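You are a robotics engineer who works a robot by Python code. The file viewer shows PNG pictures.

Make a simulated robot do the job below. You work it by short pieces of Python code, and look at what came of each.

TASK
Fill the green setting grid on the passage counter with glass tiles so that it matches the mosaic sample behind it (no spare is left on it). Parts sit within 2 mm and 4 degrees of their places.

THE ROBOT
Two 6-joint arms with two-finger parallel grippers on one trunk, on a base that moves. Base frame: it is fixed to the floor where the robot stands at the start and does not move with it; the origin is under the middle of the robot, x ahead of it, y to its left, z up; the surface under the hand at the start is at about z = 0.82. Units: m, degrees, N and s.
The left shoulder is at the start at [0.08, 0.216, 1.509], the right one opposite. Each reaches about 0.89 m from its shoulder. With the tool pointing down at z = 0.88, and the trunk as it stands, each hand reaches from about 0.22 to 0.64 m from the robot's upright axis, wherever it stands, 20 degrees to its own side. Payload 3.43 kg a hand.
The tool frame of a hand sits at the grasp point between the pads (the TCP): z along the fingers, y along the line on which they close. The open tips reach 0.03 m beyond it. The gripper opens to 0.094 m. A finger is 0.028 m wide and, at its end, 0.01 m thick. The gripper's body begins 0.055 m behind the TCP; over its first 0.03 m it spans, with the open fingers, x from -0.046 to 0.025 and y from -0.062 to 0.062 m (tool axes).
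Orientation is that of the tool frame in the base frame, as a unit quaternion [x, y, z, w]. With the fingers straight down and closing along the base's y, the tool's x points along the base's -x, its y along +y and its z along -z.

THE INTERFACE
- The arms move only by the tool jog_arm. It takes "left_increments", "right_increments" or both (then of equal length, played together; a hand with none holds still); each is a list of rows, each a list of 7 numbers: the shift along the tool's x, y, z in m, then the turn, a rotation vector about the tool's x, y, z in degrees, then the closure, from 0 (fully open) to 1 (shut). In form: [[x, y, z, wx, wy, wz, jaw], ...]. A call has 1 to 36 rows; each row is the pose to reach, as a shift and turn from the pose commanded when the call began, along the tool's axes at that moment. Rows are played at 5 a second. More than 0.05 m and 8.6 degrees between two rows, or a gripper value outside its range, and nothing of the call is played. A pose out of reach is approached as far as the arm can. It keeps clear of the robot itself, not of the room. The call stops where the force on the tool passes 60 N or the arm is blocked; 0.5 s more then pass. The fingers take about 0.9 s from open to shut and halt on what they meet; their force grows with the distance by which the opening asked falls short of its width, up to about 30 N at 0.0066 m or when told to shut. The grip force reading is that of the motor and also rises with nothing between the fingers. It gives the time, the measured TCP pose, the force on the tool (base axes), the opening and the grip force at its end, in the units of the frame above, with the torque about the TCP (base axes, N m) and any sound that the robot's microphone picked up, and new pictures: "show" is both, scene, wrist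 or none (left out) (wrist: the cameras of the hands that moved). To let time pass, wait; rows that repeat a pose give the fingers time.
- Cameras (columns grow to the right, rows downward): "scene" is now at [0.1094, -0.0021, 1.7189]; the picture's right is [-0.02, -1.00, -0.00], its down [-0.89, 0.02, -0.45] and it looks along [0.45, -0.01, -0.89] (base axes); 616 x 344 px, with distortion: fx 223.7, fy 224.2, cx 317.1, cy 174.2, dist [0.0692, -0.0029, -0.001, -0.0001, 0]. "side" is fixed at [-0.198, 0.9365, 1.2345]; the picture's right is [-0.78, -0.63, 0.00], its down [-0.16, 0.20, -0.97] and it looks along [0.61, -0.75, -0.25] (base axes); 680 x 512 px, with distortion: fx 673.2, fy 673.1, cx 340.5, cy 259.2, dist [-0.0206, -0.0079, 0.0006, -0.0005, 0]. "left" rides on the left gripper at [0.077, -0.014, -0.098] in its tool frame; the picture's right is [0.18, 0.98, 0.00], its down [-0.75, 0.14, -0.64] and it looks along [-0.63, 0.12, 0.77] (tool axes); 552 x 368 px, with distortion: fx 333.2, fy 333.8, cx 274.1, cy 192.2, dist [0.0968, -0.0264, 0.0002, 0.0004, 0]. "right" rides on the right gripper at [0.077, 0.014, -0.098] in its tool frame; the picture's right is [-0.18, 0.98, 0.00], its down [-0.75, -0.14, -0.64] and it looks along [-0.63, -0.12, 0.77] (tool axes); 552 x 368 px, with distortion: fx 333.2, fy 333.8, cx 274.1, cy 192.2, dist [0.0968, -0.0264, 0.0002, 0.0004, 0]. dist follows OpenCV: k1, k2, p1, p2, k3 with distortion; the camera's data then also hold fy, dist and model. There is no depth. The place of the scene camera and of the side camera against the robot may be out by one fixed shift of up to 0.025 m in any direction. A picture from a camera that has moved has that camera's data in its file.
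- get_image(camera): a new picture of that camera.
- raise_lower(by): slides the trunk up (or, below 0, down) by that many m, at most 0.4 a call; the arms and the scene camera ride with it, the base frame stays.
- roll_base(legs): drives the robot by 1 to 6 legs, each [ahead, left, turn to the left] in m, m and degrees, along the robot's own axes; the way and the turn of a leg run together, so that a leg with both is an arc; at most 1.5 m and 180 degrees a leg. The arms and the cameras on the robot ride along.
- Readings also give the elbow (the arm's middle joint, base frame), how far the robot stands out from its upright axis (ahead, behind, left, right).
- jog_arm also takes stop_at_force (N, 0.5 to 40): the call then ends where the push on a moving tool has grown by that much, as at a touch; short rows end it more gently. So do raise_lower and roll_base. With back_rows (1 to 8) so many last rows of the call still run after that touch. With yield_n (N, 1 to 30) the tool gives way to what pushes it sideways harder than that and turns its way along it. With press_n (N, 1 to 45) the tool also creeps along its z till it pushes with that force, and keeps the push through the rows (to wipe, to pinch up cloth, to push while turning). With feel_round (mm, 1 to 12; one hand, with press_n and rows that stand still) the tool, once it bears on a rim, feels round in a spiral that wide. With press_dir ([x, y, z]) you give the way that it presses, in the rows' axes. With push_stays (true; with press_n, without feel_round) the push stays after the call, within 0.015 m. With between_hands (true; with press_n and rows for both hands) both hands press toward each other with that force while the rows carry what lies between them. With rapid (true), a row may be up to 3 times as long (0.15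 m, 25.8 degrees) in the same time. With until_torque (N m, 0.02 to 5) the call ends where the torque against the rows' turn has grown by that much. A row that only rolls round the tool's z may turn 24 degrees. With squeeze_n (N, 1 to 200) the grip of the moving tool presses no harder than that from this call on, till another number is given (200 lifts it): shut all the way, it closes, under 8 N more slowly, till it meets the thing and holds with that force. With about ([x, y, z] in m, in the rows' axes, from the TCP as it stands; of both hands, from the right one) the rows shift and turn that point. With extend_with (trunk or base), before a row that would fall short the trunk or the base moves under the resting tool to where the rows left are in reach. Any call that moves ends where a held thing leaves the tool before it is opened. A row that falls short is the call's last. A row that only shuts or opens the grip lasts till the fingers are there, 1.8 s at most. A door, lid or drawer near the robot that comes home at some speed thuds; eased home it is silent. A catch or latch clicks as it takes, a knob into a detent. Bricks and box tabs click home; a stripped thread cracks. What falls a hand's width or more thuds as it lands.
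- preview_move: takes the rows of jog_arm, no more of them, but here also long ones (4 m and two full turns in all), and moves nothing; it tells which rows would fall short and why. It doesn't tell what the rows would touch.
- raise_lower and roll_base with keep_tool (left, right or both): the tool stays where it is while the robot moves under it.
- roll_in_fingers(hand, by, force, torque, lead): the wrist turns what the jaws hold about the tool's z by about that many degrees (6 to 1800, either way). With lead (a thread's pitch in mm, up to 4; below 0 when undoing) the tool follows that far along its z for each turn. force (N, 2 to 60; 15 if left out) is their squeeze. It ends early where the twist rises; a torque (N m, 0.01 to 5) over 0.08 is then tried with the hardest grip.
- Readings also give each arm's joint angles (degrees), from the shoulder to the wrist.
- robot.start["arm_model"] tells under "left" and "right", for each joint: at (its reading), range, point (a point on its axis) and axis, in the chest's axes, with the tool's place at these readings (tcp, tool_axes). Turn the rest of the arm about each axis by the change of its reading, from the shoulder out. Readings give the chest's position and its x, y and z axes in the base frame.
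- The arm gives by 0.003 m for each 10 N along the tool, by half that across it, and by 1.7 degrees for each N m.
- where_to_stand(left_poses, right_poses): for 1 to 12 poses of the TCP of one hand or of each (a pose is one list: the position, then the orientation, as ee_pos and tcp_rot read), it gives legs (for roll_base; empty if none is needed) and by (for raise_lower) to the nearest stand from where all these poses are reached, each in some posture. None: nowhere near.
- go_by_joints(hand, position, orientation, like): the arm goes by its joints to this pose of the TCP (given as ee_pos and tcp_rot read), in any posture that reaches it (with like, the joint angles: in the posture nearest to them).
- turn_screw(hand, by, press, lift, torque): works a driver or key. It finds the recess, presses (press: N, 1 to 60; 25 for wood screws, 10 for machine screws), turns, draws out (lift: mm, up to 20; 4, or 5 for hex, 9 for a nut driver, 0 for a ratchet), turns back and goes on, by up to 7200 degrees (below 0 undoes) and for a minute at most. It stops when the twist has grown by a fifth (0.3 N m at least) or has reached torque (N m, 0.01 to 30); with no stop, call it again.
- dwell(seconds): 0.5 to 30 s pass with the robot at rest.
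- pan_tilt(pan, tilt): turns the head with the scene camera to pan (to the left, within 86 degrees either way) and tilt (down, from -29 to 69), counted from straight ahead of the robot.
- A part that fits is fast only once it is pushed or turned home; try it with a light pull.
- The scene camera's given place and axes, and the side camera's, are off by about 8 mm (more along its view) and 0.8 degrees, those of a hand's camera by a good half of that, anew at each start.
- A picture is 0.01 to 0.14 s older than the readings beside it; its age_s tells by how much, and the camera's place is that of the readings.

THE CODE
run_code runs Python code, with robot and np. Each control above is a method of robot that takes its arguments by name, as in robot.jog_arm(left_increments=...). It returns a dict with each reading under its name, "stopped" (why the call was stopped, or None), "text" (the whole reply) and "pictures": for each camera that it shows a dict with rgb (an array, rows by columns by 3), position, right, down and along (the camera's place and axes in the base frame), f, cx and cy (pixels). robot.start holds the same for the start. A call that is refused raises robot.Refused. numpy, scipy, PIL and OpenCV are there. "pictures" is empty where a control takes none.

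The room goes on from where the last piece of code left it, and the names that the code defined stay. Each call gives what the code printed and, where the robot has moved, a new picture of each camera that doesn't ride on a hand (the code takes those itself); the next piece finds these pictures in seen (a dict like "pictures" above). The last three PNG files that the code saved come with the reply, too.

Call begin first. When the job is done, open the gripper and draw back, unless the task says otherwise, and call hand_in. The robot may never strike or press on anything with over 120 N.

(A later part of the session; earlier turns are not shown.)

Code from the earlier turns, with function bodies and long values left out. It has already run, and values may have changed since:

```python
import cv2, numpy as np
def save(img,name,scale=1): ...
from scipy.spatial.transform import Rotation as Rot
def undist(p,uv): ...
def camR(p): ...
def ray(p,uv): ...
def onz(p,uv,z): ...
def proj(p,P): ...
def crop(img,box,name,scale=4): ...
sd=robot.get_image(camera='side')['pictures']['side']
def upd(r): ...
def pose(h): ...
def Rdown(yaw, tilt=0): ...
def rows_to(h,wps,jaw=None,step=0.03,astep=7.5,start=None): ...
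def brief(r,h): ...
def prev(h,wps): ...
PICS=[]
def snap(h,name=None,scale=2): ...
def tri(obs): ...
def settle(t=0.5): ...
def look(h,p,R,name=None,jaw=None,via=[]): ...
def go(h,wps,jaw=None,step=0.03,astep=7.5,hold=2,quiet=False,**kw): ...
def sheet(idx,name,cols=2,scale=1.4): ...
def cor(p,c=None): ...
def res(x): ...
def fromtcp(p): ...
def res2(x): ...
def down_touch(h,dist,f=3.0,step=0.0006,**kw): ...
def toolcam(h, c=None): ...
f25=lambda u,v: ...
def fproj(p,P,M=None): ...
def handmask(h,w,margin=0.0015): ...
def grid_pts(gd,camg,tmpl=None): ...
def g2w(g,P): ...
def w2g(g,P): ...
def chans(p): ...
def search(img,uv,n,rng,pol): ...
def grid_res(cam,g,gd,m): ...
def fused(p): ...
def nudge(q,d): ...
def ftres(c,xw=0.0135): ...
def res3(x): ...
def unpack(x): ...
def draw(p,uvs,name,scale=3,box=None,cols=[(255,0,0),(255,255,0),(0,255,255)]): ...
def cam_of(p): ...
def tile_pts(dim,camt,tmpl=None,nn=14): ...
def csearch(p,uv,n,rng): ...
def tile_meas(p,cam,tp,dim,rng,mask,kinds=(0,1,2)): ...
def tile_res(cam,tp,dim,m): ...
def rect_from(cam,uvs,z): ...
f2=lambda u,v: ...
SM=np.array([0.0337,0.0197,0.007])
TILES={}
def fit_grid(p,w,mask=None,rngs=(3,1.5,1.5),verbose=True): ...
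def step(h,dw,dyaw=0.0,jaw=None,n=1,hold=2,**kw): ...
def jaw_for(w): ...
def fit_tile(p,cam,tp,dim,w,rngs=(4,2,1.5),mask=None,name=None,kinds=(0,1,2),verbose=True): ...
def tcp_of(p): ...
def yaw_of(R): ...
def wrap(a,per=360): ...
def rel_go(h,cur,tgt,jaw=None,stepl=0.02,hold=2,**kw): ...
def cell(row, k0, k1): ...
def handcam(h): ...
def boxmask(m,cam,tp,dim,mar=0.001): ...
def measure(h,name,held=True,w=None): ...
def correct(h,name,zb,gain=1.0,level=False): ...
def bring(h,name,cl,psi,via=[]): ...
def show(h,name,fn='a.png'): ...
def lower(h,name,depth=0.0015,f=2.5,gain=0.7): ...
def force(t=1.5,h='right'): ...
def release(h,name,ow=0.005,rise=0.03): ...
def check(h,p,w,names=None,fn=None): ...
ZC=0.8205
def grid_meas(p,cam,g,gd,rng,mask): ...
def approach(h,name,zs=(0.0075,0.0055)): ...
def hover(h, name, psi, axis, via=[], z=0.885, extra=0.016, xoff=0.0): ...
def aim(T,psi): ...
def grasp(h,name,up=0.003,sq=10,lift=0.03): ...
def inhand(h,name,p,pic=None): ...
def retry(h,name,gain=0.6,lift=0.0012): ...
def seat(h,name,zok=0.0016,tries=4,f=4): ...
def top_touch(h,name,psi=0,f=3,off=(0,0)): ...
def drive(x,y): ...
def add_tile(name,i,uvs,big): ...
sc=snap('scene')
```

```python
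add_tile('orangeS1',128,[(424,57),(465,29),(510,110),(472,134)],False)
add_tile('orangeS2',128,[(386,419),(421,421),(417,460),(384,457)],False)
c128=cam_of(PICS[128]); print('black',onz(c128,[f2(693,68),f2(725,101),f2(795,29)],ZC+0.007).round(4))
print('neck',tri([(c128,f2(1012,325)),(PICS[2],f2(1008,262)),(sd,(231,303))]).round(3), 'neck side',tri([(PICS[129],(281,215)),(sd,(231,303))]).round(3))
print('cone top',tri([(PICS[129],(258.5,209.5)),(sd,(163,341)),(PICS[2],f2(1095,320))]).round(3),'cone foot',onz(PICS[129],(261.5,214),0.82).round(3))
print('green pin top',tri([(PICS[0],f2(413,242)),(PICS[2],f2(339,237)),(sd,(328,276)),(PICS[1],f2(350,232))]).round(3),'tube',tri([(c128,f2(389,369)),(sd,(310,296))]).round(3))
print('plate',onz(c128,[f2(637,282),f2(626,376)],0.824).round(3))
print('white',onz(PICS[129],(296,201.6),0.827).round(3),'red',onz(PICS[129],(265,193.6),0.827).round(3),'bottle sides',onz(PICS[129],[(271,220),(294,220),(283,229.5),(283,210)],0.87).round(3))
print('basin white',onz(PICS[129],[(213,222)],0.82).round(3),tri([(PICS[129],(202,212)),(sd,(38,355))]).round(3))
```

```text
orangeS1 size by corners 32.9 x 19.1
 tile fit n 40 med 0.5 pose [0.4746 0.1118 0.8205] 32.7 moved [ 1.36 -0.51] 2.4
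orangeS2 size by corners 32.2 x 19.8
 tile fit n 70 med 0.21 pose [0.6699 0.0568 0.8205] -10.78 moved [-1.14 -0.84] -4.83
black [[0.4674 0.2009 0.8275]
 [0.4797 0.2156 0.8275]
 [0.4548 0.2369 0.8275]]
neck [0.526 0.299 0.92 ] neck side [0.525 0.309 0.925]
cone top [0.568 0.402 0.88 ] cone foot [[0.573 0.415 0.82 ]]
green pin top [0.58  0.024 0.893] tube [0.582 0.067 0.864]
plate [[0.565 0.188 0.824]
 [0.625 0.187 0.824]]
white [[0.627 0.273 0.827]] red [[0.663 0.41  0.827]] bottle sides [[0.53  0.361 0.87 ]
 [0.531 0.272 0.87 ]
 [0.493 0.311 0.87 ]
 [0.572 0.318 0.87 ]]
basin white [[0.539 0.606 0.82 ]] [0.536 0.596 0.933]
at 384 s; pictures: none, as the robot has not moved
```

```python
hover('right','orangeS1',-58,0,via=[([0.47,0.11,0.97],Rdown(-58))],xoff=0.004)
grasp('right','orangeS1',up=0.0035)
```

```text
pic 130
 tile fit n 70 med 0.24 pose [0.4735 0.1119 0.8205] 28.87 moved [-1.05  0.06] -3.82
right t 389.5 pos [0.4749 0.1073 0.8641] ypr [-61.08  -0.35   0.08] F [0.0, 0.6, -0.1] w 0.0519 g 0.1 q [-28.8, -7.8, 0.0, 90.8, -0.4, -83.0, 90.4] stopped None
pic 131
 tile fit n 70 med 0.29 pose [0.4737 0.1106 0.8205] 28.77 moved [ 0.15 -1.24] -0.1
 offset mm [0.2  0.26] dyaw -0.22
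right t 393.9 pos [0.4741 0.108  0.8498] ypr [-6.108e+01 -6.000e-02 -1.000e-01] F [0.0, -0.4, 0.3] w 0.055 g 0.4 q [-28.7, -7.4, 0.0, 87.9, 0.0, -80.4, 90.2] stopped stopped in row 16 (right hand): the force on the tool changed by as much as was asked; the commanded pose now lies on the row's line, as far along as the tool got
right t 395.9 pos [0.4748 0.1076 0.8525] ypr [-6.108e+01 -6.000e-02 -1.000e-01] F [-0.1, -0.7, 0.1] w 0.0517 g 0.0 q [-28.6, -7.6, 0.0, 88.9, 0.0, -81.2, 90.1] stopped None
pic 132
 tile fit n 69 med 0.3 pose [0.4741 0.1117 0.8205] 28.23 moved [0.38 1.03] -0.54
right t 399.4 pos [0.4742 0.1078 0.8542] ypr [-6.108e+01 -6.000e-02 -1.000e-01] F [0.3, 0.0, 0.2] w 0.0334 g 8.8 q [-28.5, -7.6, 0.0, 88.8, 0.0, -81.1, 90.0] stopped None
pic 133
right t 401.2 pos [0.4755 0.107  0.8834] ypr [-6.108e+01 -6.000e-02 -1.000e-01] F [-0.4, 0.2, 0.2] w 0.0334 g 9.1 q [-28.7, -8.5, 0.0, 95.2, 0.0, -86.7, 90.2] stopped None
pic 134
 in hand x -4.21 yaw -0.07 n 37 {0: (13, 0.45), 1: (14, 0.37), 2: (10, 1.56)}
 in hand x -4.21 yaw -0.07 n 37 {0: (13, 0.45), 1: (14, 0.37), 2: (10, 1.56)}
at 401 s; pictures: scene, side, a.png, b.png
```

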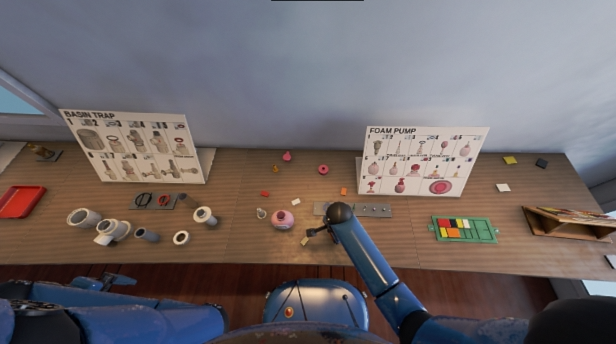

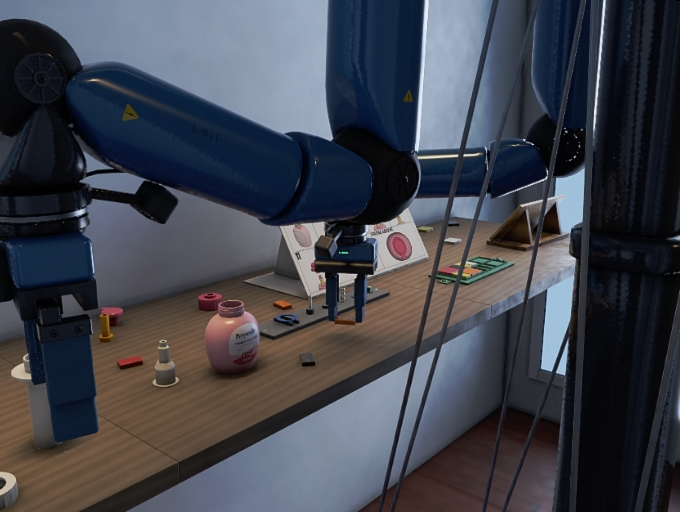

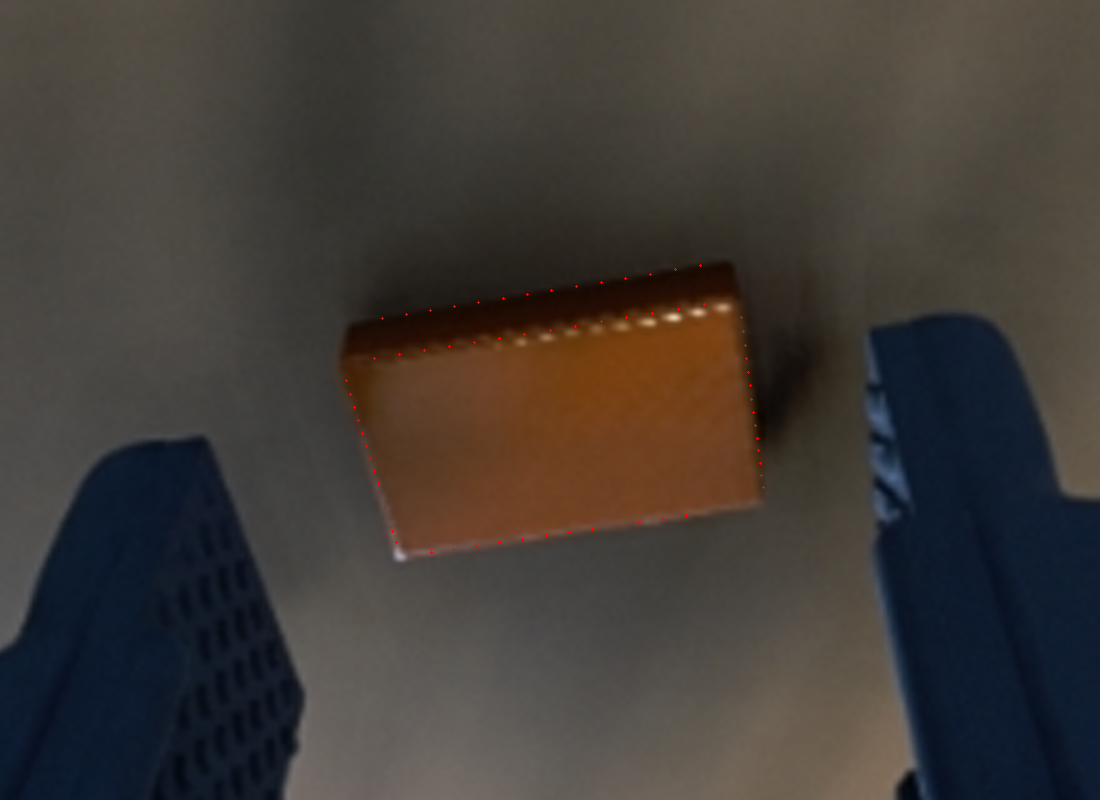

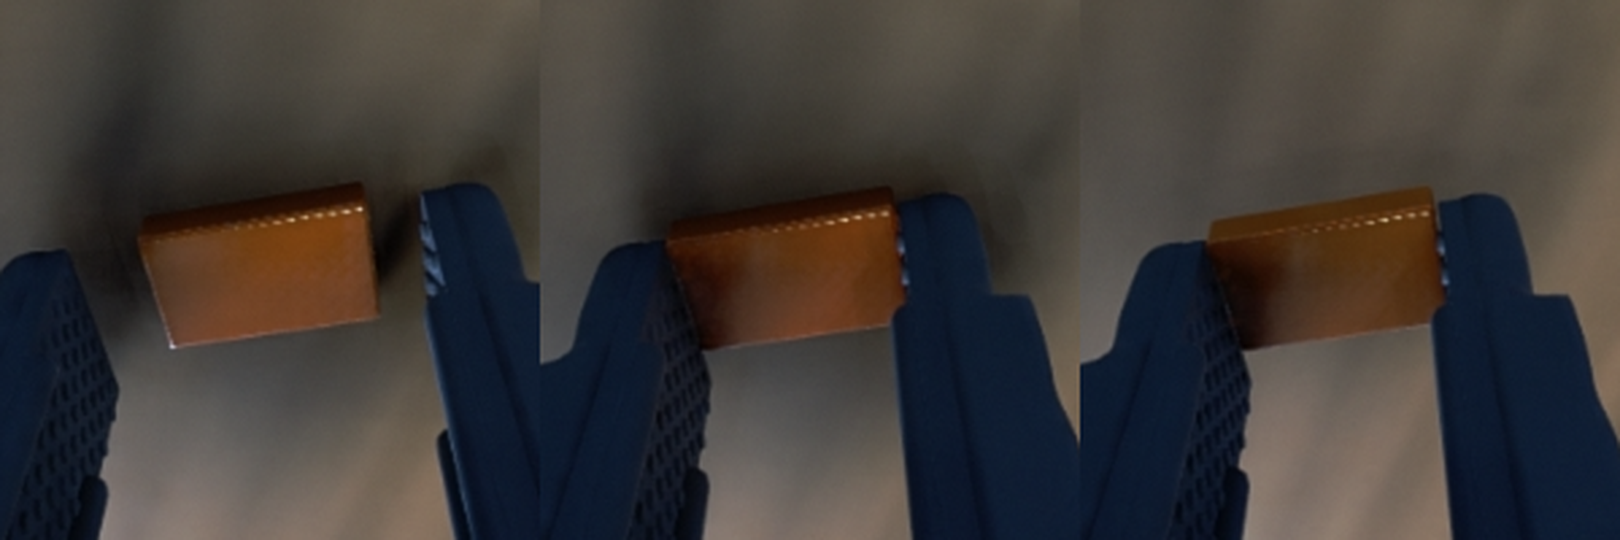

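```python
go('right',[([0.47,0.09,0.93],Rdown(-65)),([0.47,-0.05,0.93],Rdown(-90))],quiet=True,step=0.025)
drive(0.13,-0.10)
bring('right','orangeS1',(1,2,3),-90)
approach('right','orangeS1')
ok=seat('right','orangeS1'); print(ok)
if ok: release('right','orangeS1')
```

```text
base [0.1269, -0.1026, 0.6] None
right t 405.7 pos [ 0.4652 -0.3264  0.9293] ypr [-90.16   0.32  -0.16] F [-0.8, 0.7, -0.3] w 0.0334 g 7.7 q [3.6, -16.2, 0.0, 110.0, 0.4, -93.9, 87.2] stopped None
 in hand x -4.21 yaw -0.07 n 37 {0: (13, 0.45), 1: (14, 0.37), 2: (10, 1.56)}
right t 409.1 pos [ 0.5351 -0.4352  0.8756] ypr [-91.62  -0.24   0.41] F [-0.4, 0.2, -1.4] w 0.0334 g 8.4 q [20.7, -1.3, 0.0, 86.4, -0.1, -84.7, 71.6] stopped None
pic 135
 in hand x -4.04 yaw -0.22 n 40 {0: (13, 0.65), 1: (14, 0.74), 2: (13, 0.61)}
pic 136
 err mm [-0.02 -0.29 15.87] yaw -0.39 tilt [-0.23  0.33] grid n 89 med 0.21 d [ 0.2  0.1 -0. ]
pic 137
 err mm [0.83 0.32 9.74] yaw -0.07 tilt [-0.22 -0.2 ] grid n 88 med 0.23 d [-0.2  0.2 -0.1]
pic 138
 err mm [ 0.15 -0.64  7.19] yaw -0.07 tilt [-0.19 -0.19] grid n 88 med 0.27 d [ 0.3  0.1 -0.6]
pic 139
 err mm [0.25 0.39 5.9 ] yaw -0.06 tilt [-0.17 -0.22] grid n 89 med 0.23 d [-0.1 -0.2 -0.3]
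right t 415.7 pos [ 0.5333 -0.4344  0.8593] ypr [-9.13e+01 -2.40e-01 -8.00e-02] F [-0.9, 0.1, 2.3] w 0.0334 g 8.8 q [20.6, -0.5, 0.0, 82.5, -0.2, -82.1, 71.3] stopped None
right t 416.2 pos [ 0.5333 -0.4344  0.8593] ypr [-9.13e+01 -2.40e-01 -8.00e-02] F [-1.0, 0.7, 1.4] w 0.0334 g 8.8 q [20.6, -0.5, 0.0, 82.5, -0.2, -82.1, 71.3] stopped None
pic 140
 err mm [-0.1  -0.01  0.38] yaw -0.04 tilt [-0.21 -0.07] grid n 83 med 0.36 d [ 0.3 -0.3 -0.6]
 F [-1.1, -0.5, 1.9] T [0.02, 0.01, 0.04] w 0.0334
True
right t 419.4 pos [ 0.5337 -0.4348  0.8591] ypr [-9.13e+01  8.00e-02 -8.00e-02] F [0.0, 1.4, 3.3] w 0.0381 g 0.0 q [20.7, -0.4, 0.0, 82.4, -0.1, -82.1, 71.2] stopped None
pic 141
right t 421.9 pos [ 0.5338 -0.4353  0.8893] ypr [-9.13e+01 -2.40e-01 -8.00e-02] F [-0.2, 0.5, -0.1] w 0.0704 g 0.1 q [20.7, -1.7, 0.0, 89.2, -0.2, -87.6, 71.2] stopped None
pic 142
 grid fit n 148 med 0.18 d [-0.09 -0.01 -0.37] [-0.01  0.01  0.02] tcp [ 533.56 -435.5   889.05] [-91.28  -0.24  -0.1 ]
  orangeS1   du 0.19 dv -0.23 mm, yaw -0.10  n 56 med 0.49
at 422 s; pictures: scene, side, a.png, b.png, c.png
```

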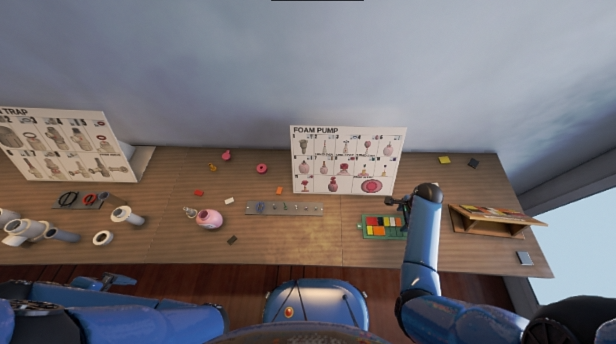

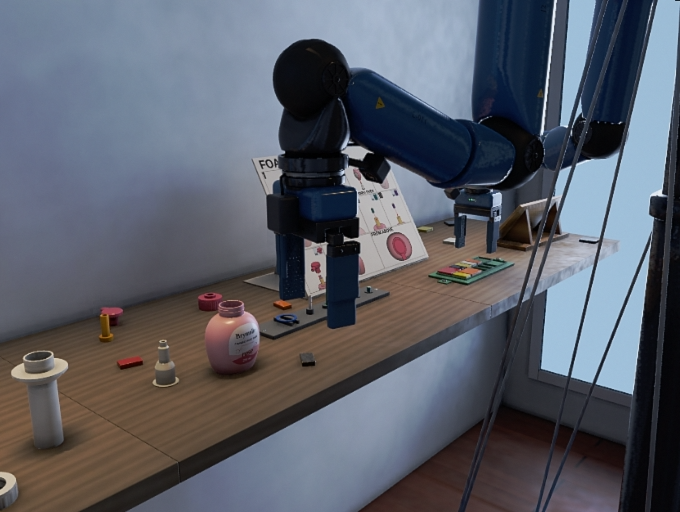

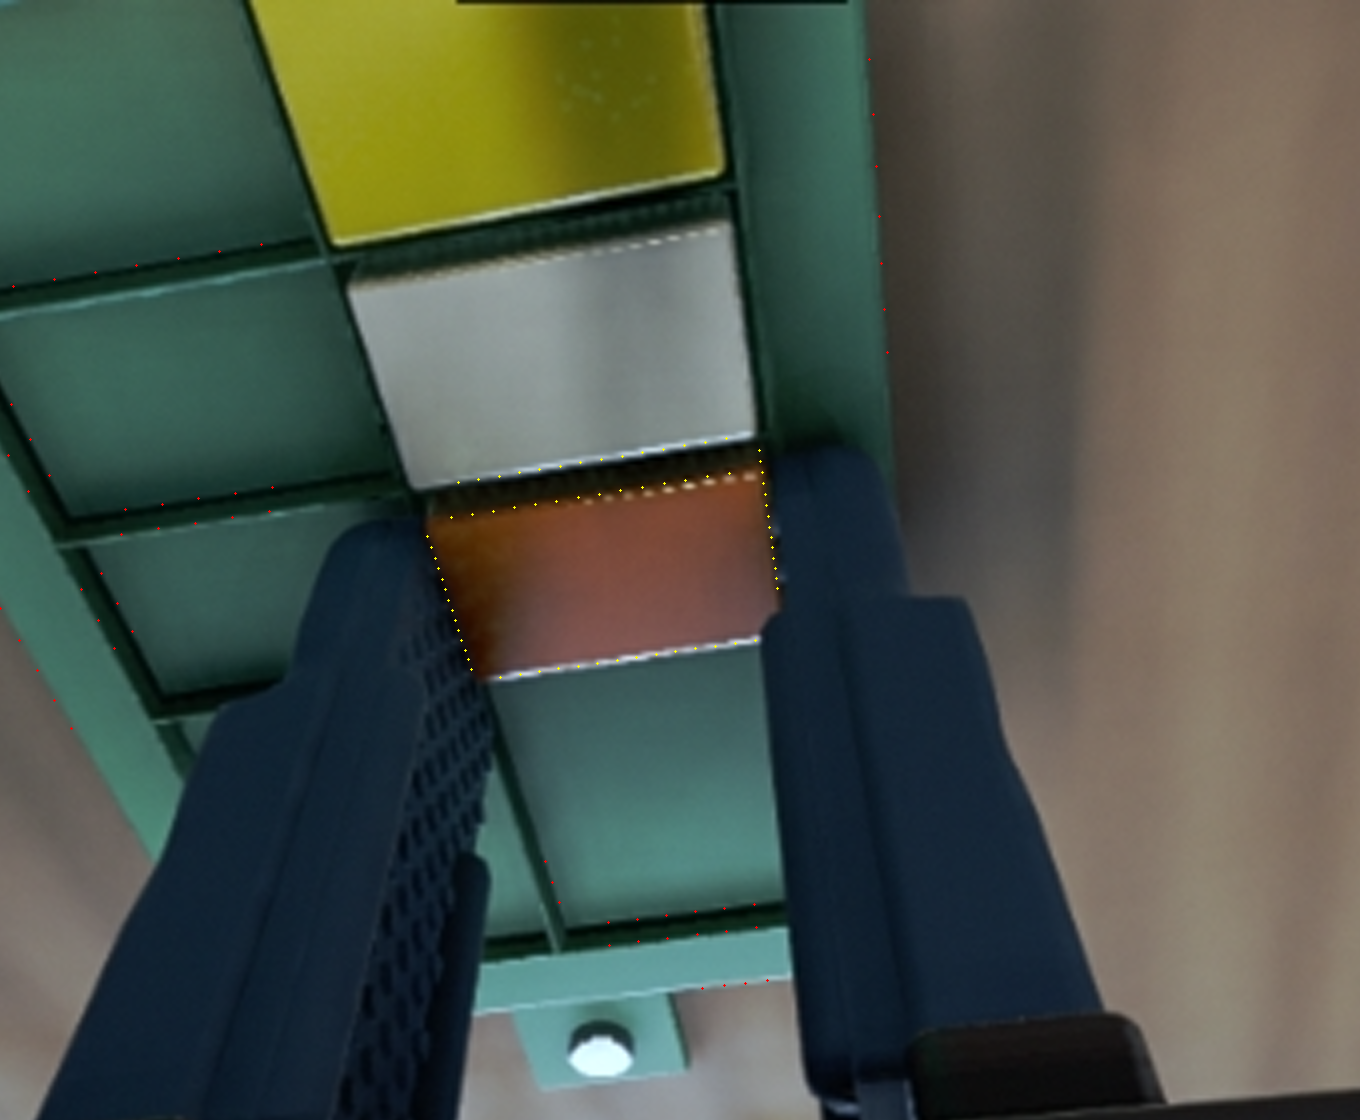

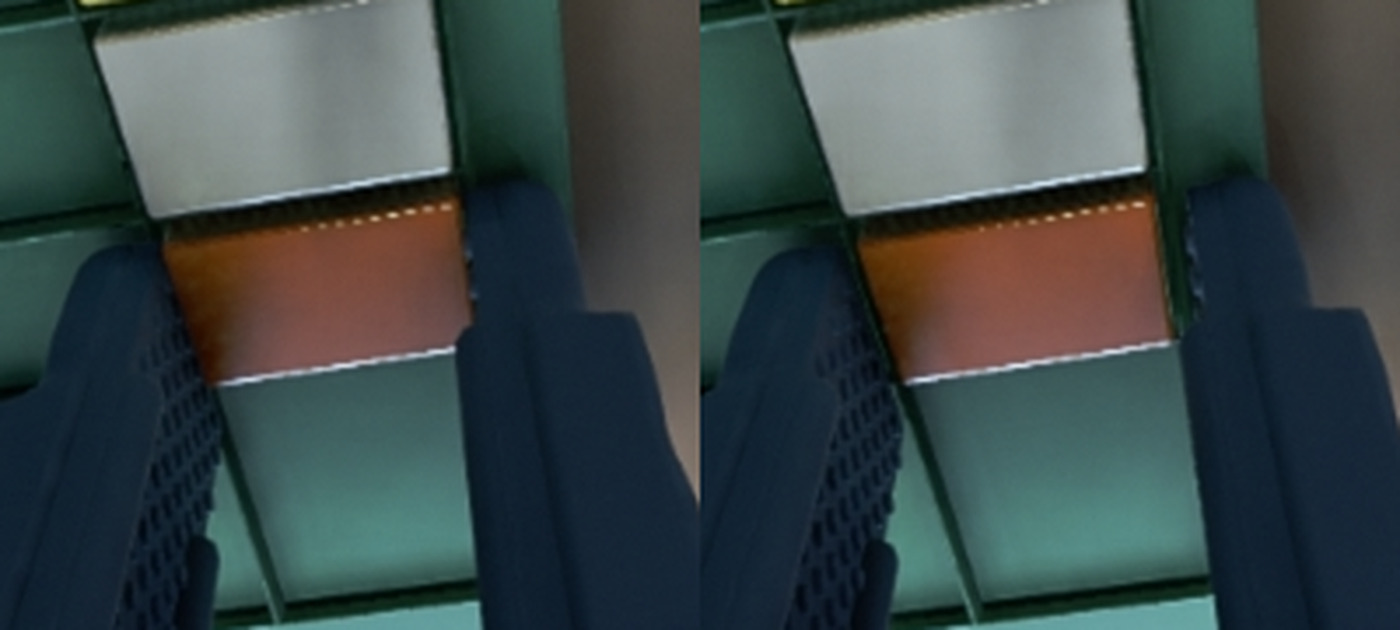

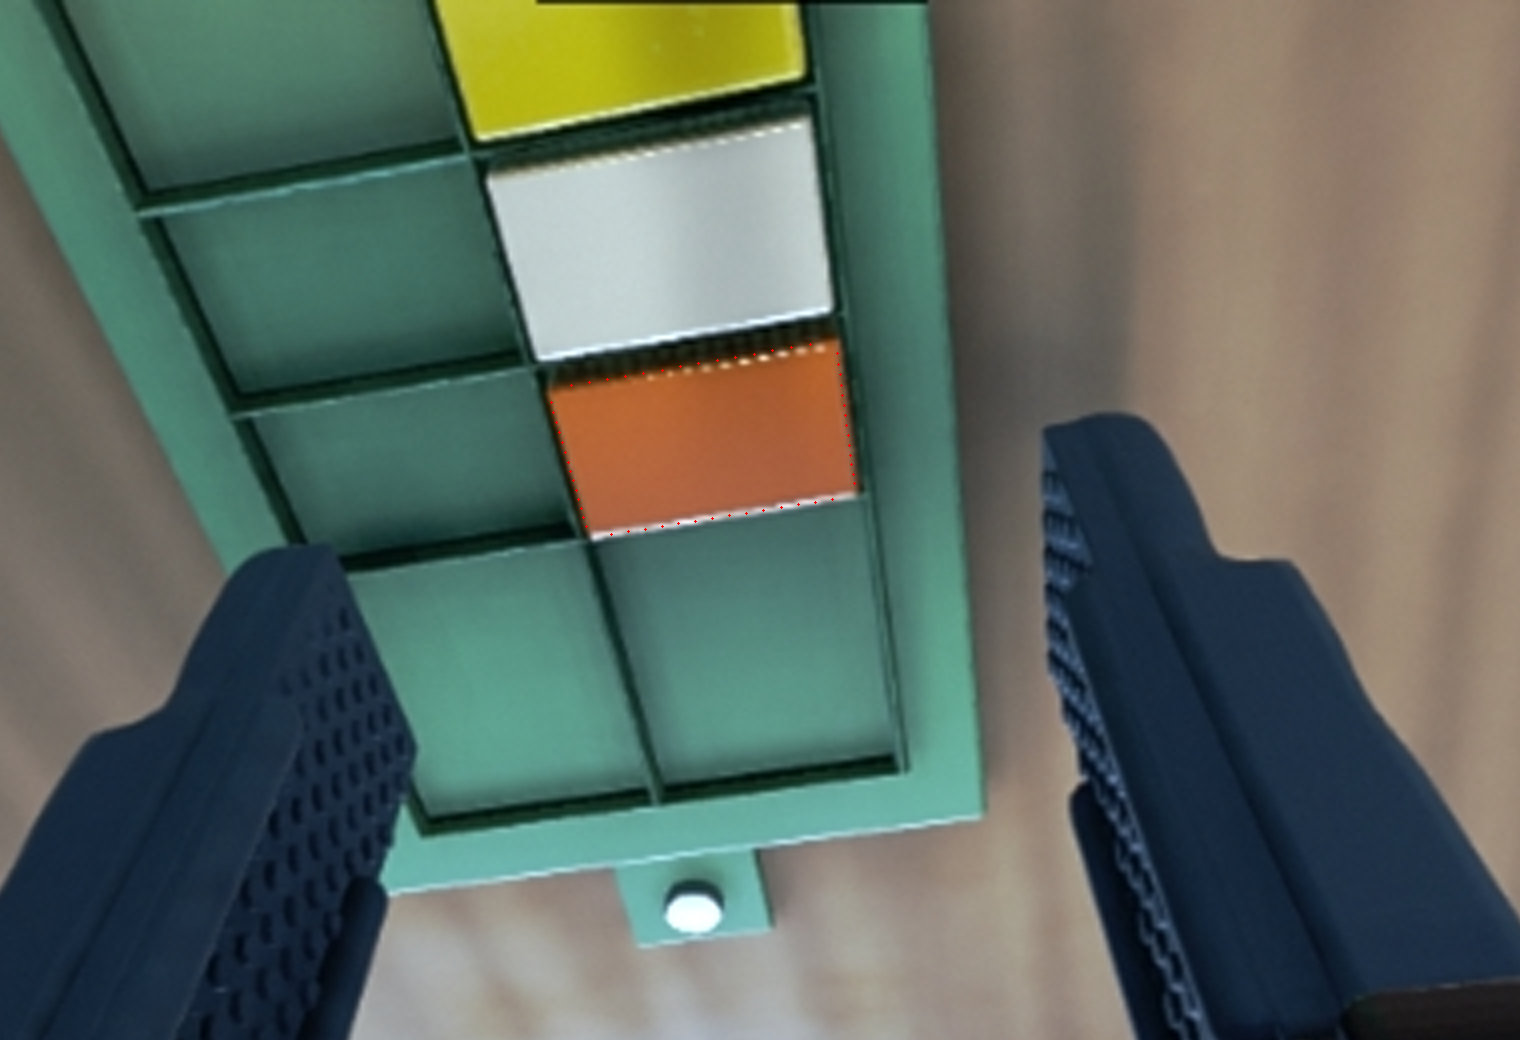

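```python
def hover(h,name,psi,axis,via=[],z=0.885,extra=0.016,xoff=0.0,wide=0.02,rng0=6):
    T=TILES[name]; w=T['dim'][axis]+extra; T['psi']=psi;T['axis']=axis;T['w']=w;T['xoff']=xoff; T.pop('ih',None)
    th=np.degrees(T['tp'][3])+(90 if axis==0 else 0); psi=psi+wrap(th-psi,180)
    go(h,via+[(np.r_[aim(T,psi),z],Rdown(psi))],jaw=jaw_for(w+wide),quiet=True); settle()
    p=snap(h); T['tp'],m=fit_tile(p,cam_of(p),T['tp'],T['dim'],w+wide,rngs=(rng0,3,1.5))
    assert len(m['idx'])>35
    psi=psi+wrap(np.degrees(T['tp'][3])+(90 if axis==0 else 0)-psi,180)
    rel_go(h,tcp_of(p),[(np.r_[aim(T,psi),0.865],Rdown(psi))],jaw=jaw_for(w)); r=settle(); brief(r,h)
    p=snap(h); T['tp'],m=fit_tile(p,cam_of(p),T['tp'],T['dim'],w,name='a.png')
    T['psi']=psi+wrap(np.degrees(T['tp'][3])+(90 if axis==0 else 0)-psi,180); T['pic']=p
    t,M=tcp_of(p); print(' offset mm',((aim(T,T['psi'])-t[:2])*1000).round(2),'dyaw',round(wrap(T['psi']-yaw_of(M)),2))
go('right',[([0.52,-0.42,0.96],Rdown(-85)),([0.47,-0.20,0.99],Rdown(-40))],quiet=True,jaw=jaw_for(0.04))
drive(0.13,0.26)
TILES['blackS2']=dict(tp=np.array([0.4611,0.2189,ZC,np.radians(-40.5)]),dim=SM)
p=look('right',[0.4611,0.2189,0.95],Rdown(-40.5),'a.png')
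TILES['blackS2']['tp'],m=fit_tile(p,cam_of(p),TILES['blackS2']['tp'],SM,0.04,name='b.png')
```

```text
base [0.129, 0.256, 0.8] None
right t 428.1 pos [0.4722 0.1576 0.9894] ypr [-3.952e+01  2.500e-01  3.000e-02] F [-0.4, 0.3, 0.2] w 0.0406 g 0.0 q [-23.4, -11.0, 0.0, 116.5, 0.4, -105.6, 63.8] stopped None
right t 429.7 pos [0.4617 0.217  0.9498] ypr [-40.5    0.18  -0.19] F [-0.6, 0.5, -0.4] w 0.0406 g 0.2 q [-34.9, -8.2, 0.0, 106.7, 0.1, -98.7, 76.2] stopped None
pic 143
 tile fit n 56 med 0.36 pose [0.4623 0.2186 0.8205] -40.4 moved [ 1.18 -0.3 ] 0.1
at 430 s; pictures: scene, side, a.png, b.png
```

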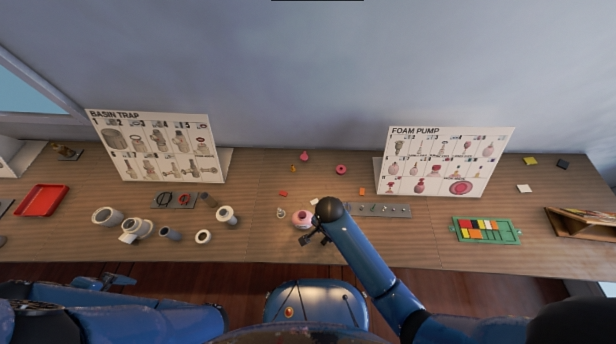

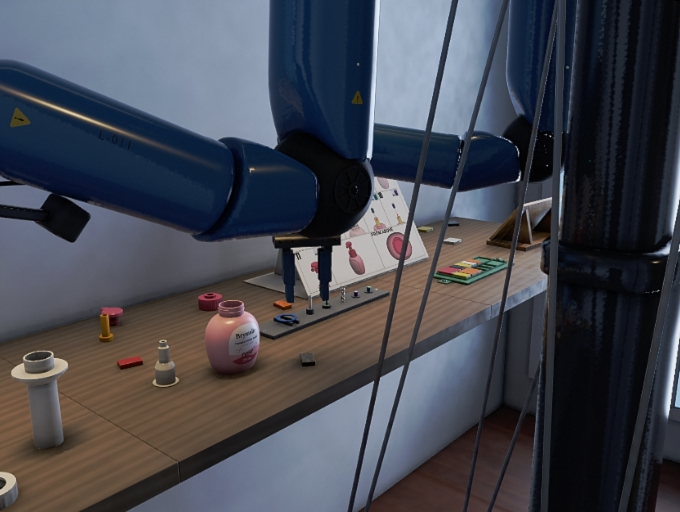

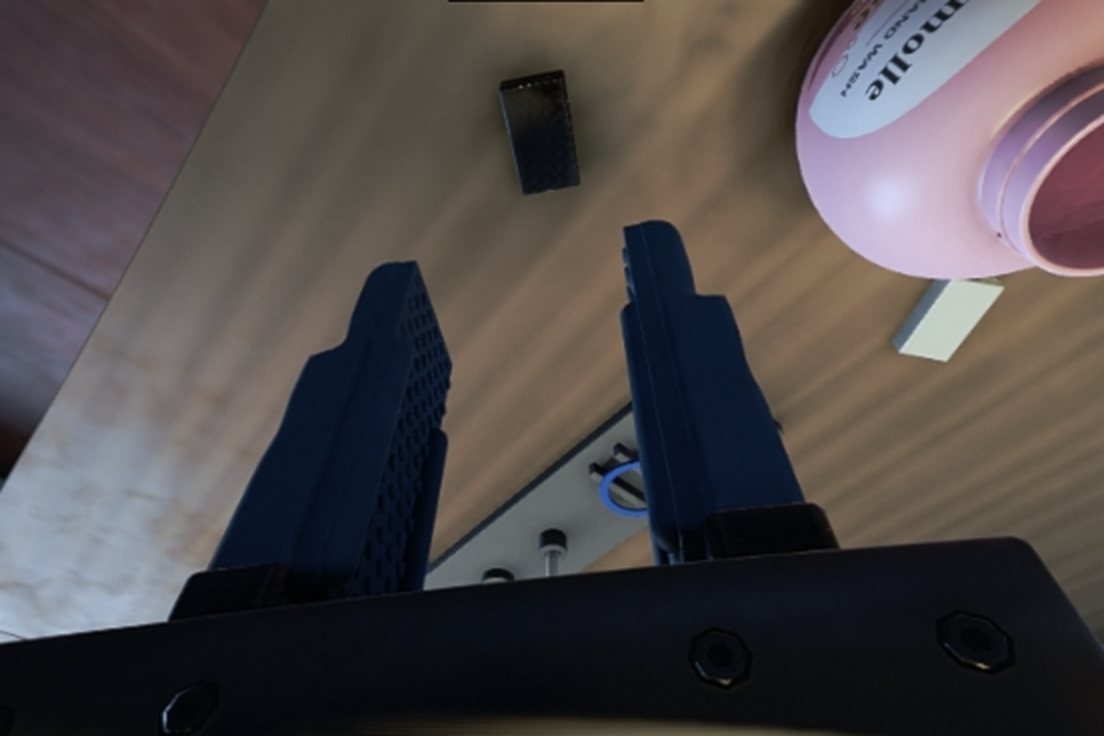

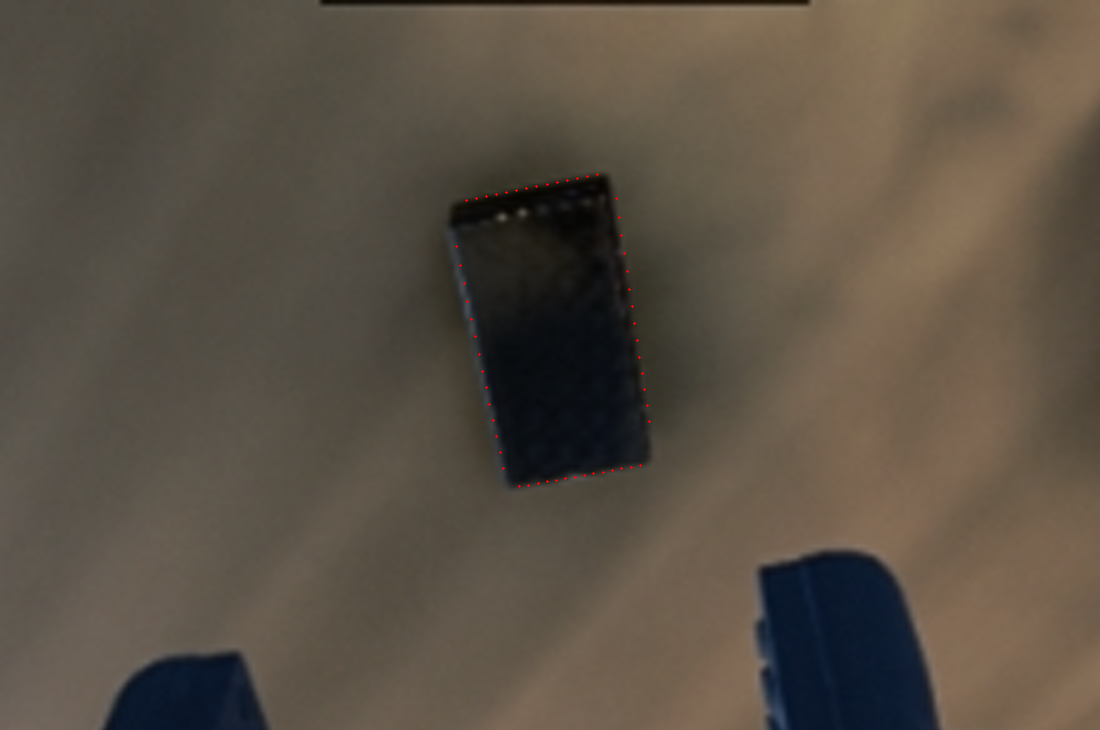

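```python
c143=cam_of(PICS[143]); nk=onz(c143,[f2(1022,215),f2(1050,160),f2(1085,275)],0.921); print(nk.round(3))
T=TILES['blackS2']; print('in tool axes',Rot.from_euler('z',40.5,degrees=True).apply(nk-T['tp'][:3]).round(3))
add_tile('whiteS2',143,[(946,281),(1004,286),(947,361),(900,352)],False)
hover('right','blackS2',-40,1,wide=0.004)
grasp('right','blackS2',up=0.0035)
```

```text
[[0.521 0.29  0.921]
 [0.515 0.298 0.921]
 [0.543 0.291 0.921]]
in tool axes [[-0.001  0.092  0.101]
 [-0.011  0.094  0.101]
 [ 0.015  0.107  0.101]]
whiteS2 size by corners 33.0 x 20.0
 tile fit n 4 med 0.14 pose [0.6241 0.2596 0.8205] -55.96 moved [ 1.06 -1.41] 4.25
pic 144
 tile fit n 68 med 0.42 pose [0.462  0.2183 0.8205] -40.15 moved [-0.3  -0.27] 0.26
right t 432.5 pos [0.4604 0.2183 0.8646] ypr [-39.98   0.55   0.17] F [-0.5, -0.5, 0.5] w 0.038 g 0.0 q [-34.9, -6.9, 0.0, 90.1, 0.6, -83.2, 75.6] stopped None
pic 145
 tile fit n 69 med 0.5 pose [0.4623 0.2185 0.8205] -40.2 moved [0.3  0.14] -0.05
 offset mm [ 0.74 -0.17] dyaw -0.23
right t 437.9 pos [0.4616 0.2182 0.8509] ypr [-40.35  -0.29  -0.14] F [0.2, -0.6, 1.8] w 0.0368 g 0.0 q [-35.4, -6.1, 0.0, 86.6, -0.4, -80.7, 76.6] stopped stopped in row 18 (right hand): the force on the tool changed by as much as was asked; the commanded pose now lies on the row's line, as far along as the tool got
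right t 439.6 pos [0.4625 0.219  0.854 ] ypr [-40.24  -0.29  -0.14] F [0.1, -0.5, 0.0] w 0.0368 g 0.1 q [-35.4, -6.3, 0.0, 87.5, -0.3, -81.4, 76.5] stopped None
pic 146
 tile fit n 67 med 0.4 pose [0.4622 0.2186 0.8205] -39.5 moved [-0.04  0.08] 0.7
right t 443.1 pos [0.4631 0.2194 0.8541] ypr [-40.13  -0.55  -0.17] F [0.2, 0.1, 1.3] w 0.0195 g 8.3 q [-35.5, -6.2, 0.0, 87.4, -0.5, -81.2, 76.6] stopped None
pic 147
right t 445.0 pos [0.4614 0.2199 0.8839] ypr [-40.13  -0.55  -0.17] F [0.7, 0.3, -0.7] w 0.0195 g 9.4 q [-35.7, -7.4, 0.0, 94.2, -0.5, -86.7, 76.8] stopped None
pic 148
 in hand x 0.15 yaw -0.10 n 38 {0: (11, 0.73), 1: (15, 0.35), 2: (12, 1.85)}
 in hand x 0.15 yaw -0.10 n 38 {0: (11, 0.73), 1: (15, 0.35), 2: (12, 1.85)}
at 445 s; pictures: scene, side, a.png, b.png
```

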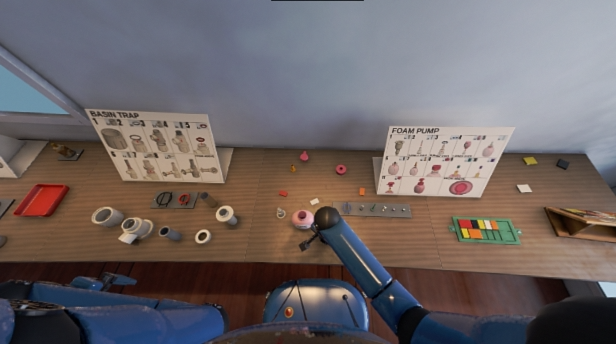

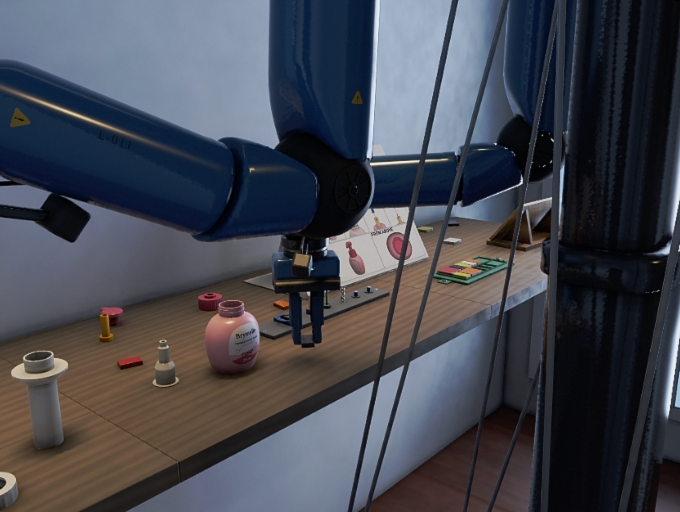

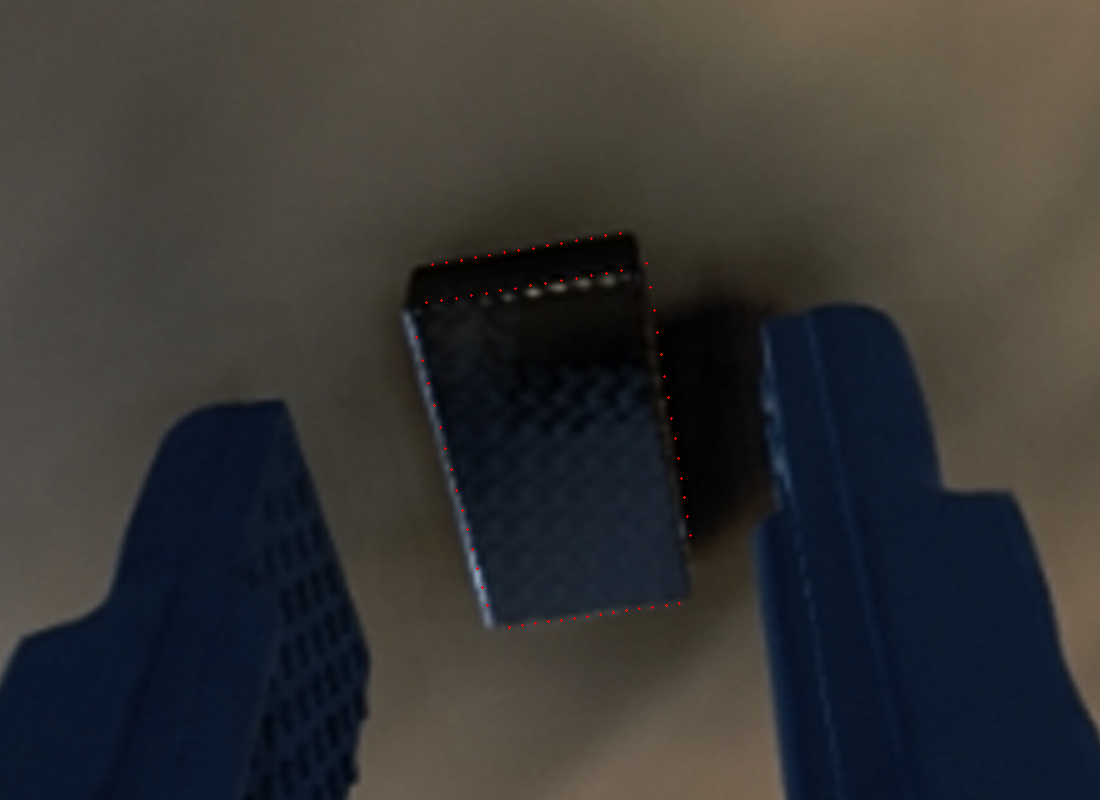

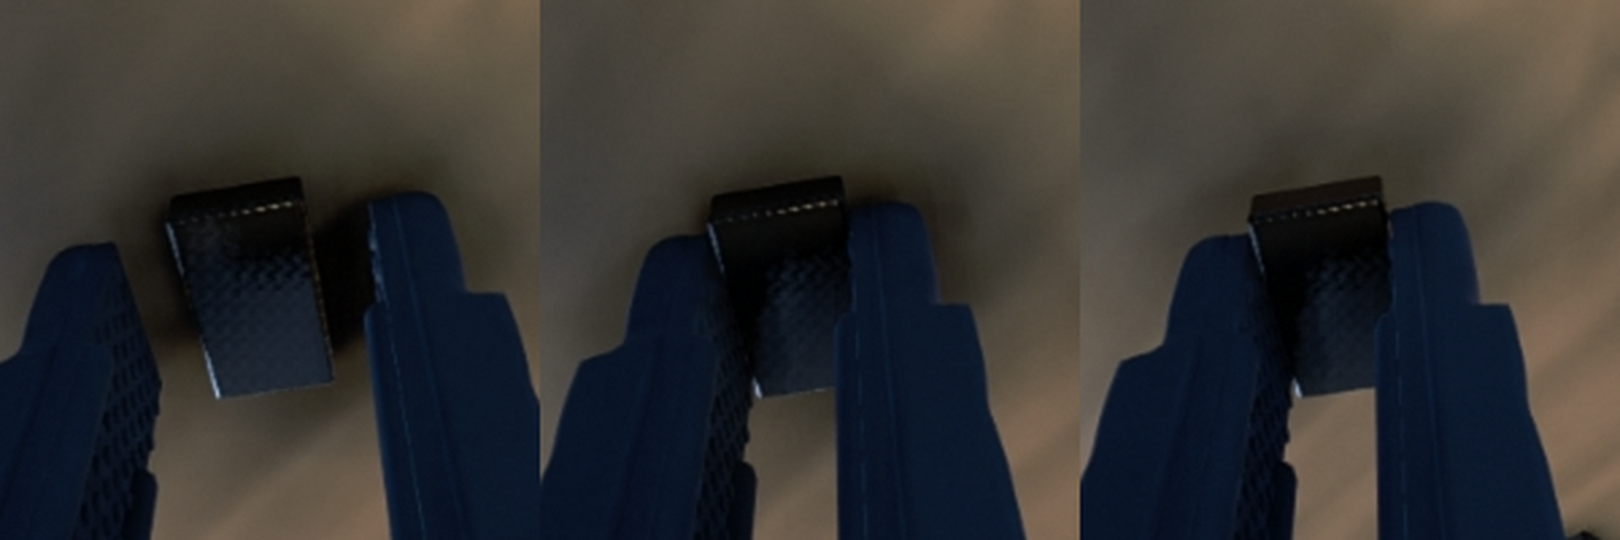

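```python
go('right',[([0.461,0.21,0.93],Rdown(-40)),([0.47,0.10,0.93],Rdown(-20)),([0.47,0.05,0.93],Rdown(0))],quiet=True,step=0.025)
drive(0.13,-0.12)
bring('right','blackS2',(-1,3,4),0)
approach('right','blackS2')
ok=seat('right','blackS2'); print(ok)
if ok: release('right','blackS2')
```

```text
base [0.1271, -0.1198, -0.0] None
right t 450.9 pos [ 0.4642 -0.3304  0.9283] ypr [-1.26  0.12  0.34] F [-0.9, -0.1, 0.2] w 0.0195 g 8.2 q [-1.0, -16.0, 0.0, 109.8, 0.2, -93.9, 2.1] stopped None
 in hand x 0.15 yaw -0.10 n 38 {0: (11, 0.73), 1: (15, 0.35), 2: (12, 1.85)}
right t 454.1 pos [ 0.499  -0.4077  0.874 ] ypr [-1.26 -0.   -0.11] F [-0.6, 0.0, -0.2] w 0.0195 g 8.4 q [13.8, -8.2, 0.0, 93.1, -0.1, -85.0, -12.7] stopped None
pic 149
 in hand x 0.22 yaw -0.12 n 37 {0: (11, 0.8), 1: (14, 0.37), 2: (12, 1.37)}
pic 150
 err mm [ 1.69 -2.09 15.12] yaw -0.07 tilt [ 0.03 -0.12] grid n 146 med 0.20 d [-0.3 -0.5 -0.1]
pic 151
 err mm [ 0.3  -0.39  9.89] yaw -0.05 tilt [ 0.05 -0.12] grid n 139 med 0.20 d [-0.4  0.  -0.4]
pic 152
 err mm [ 0.39 -0.38  7.2 ] yaw -0.05 tilt [ 0.01 -0.09] grid n 142 med 0.19 d [-0.4 -0.  -0.3]
pic 153
 err mm [0.59 0.29 6.  ] yaw -0.05 tilt [-0.03 -0.12] grid n 137 med 0.15 d [-0.3 -0.2 -0.4]
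right t 460.3 pos [ 0.4974 -0.4063  0.8599] ypr [-1.26 -0.   -0.11] F [0.4, 0.5, 0.1] w 0.0195 g 9.2 q [13.7, -7.8, 0.0, 90.1, -0.1, -82.3, -12.6] stopped stopped in row 12 (right hand): the force on the tool changed by as much as was asked; the commanded pose now lies on the row's line, as far along as the tool got
right t 460.8 pos [ 0.4981 -0.4075  0.8598] ypr [-1.26 -0.   -0.11] F [0.2, -0.6, 1.7] w 0.0195 g 9.0 q [13.7, -7.9, 0.0, 90.2, -0.1, -82.3, -12.6] stopped None
pic 154
 err mm [ 0.24 -0.75  0.56] yaw -0.07 tilt [-0.07 -0.14] grid n 138 med 0.16 d [-0.2 -0.2  0. ]
 F [0.2, 0.6, 1.3] T [0.0, -0.02, -0.03] w 0.0195
True
right t 464.4 pos [ 0.4972 -0.4079  0.8599] ypr [-1.26  0.11 -0.12] F [0.2, 0.2, 0.0] w 0.0247 g 0.1 q [13.7, -7.9, 0.0, 90.3, -0.1, -82.4, -12.5] stopped None
pic 155
right t 467.0 pos [ 0.4988 -0.406   0.8906] ypr [-1.38 -0.   -0.11] F [1.3, 0.3, -0.3] w 0.0702 g 0.0 q [13.4, -8.8, 0.0, 96.7, -0.1, -87.9, -12.3] stopped None
pic 156
 grid fit n 131 med 0.17 d [-0.34 -0.05  0.09] [-0.01 -0.04  0.03] tcp [ 498.87 -406.2   890.99] [-1.29 -0.1  -0.14]
  blackS2    du 0.54 dv -1.27 mm, yaw -0.26  n 34 med 0.10
at 467 s; pictures: scene, side, a.png, b.png, c.png
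```

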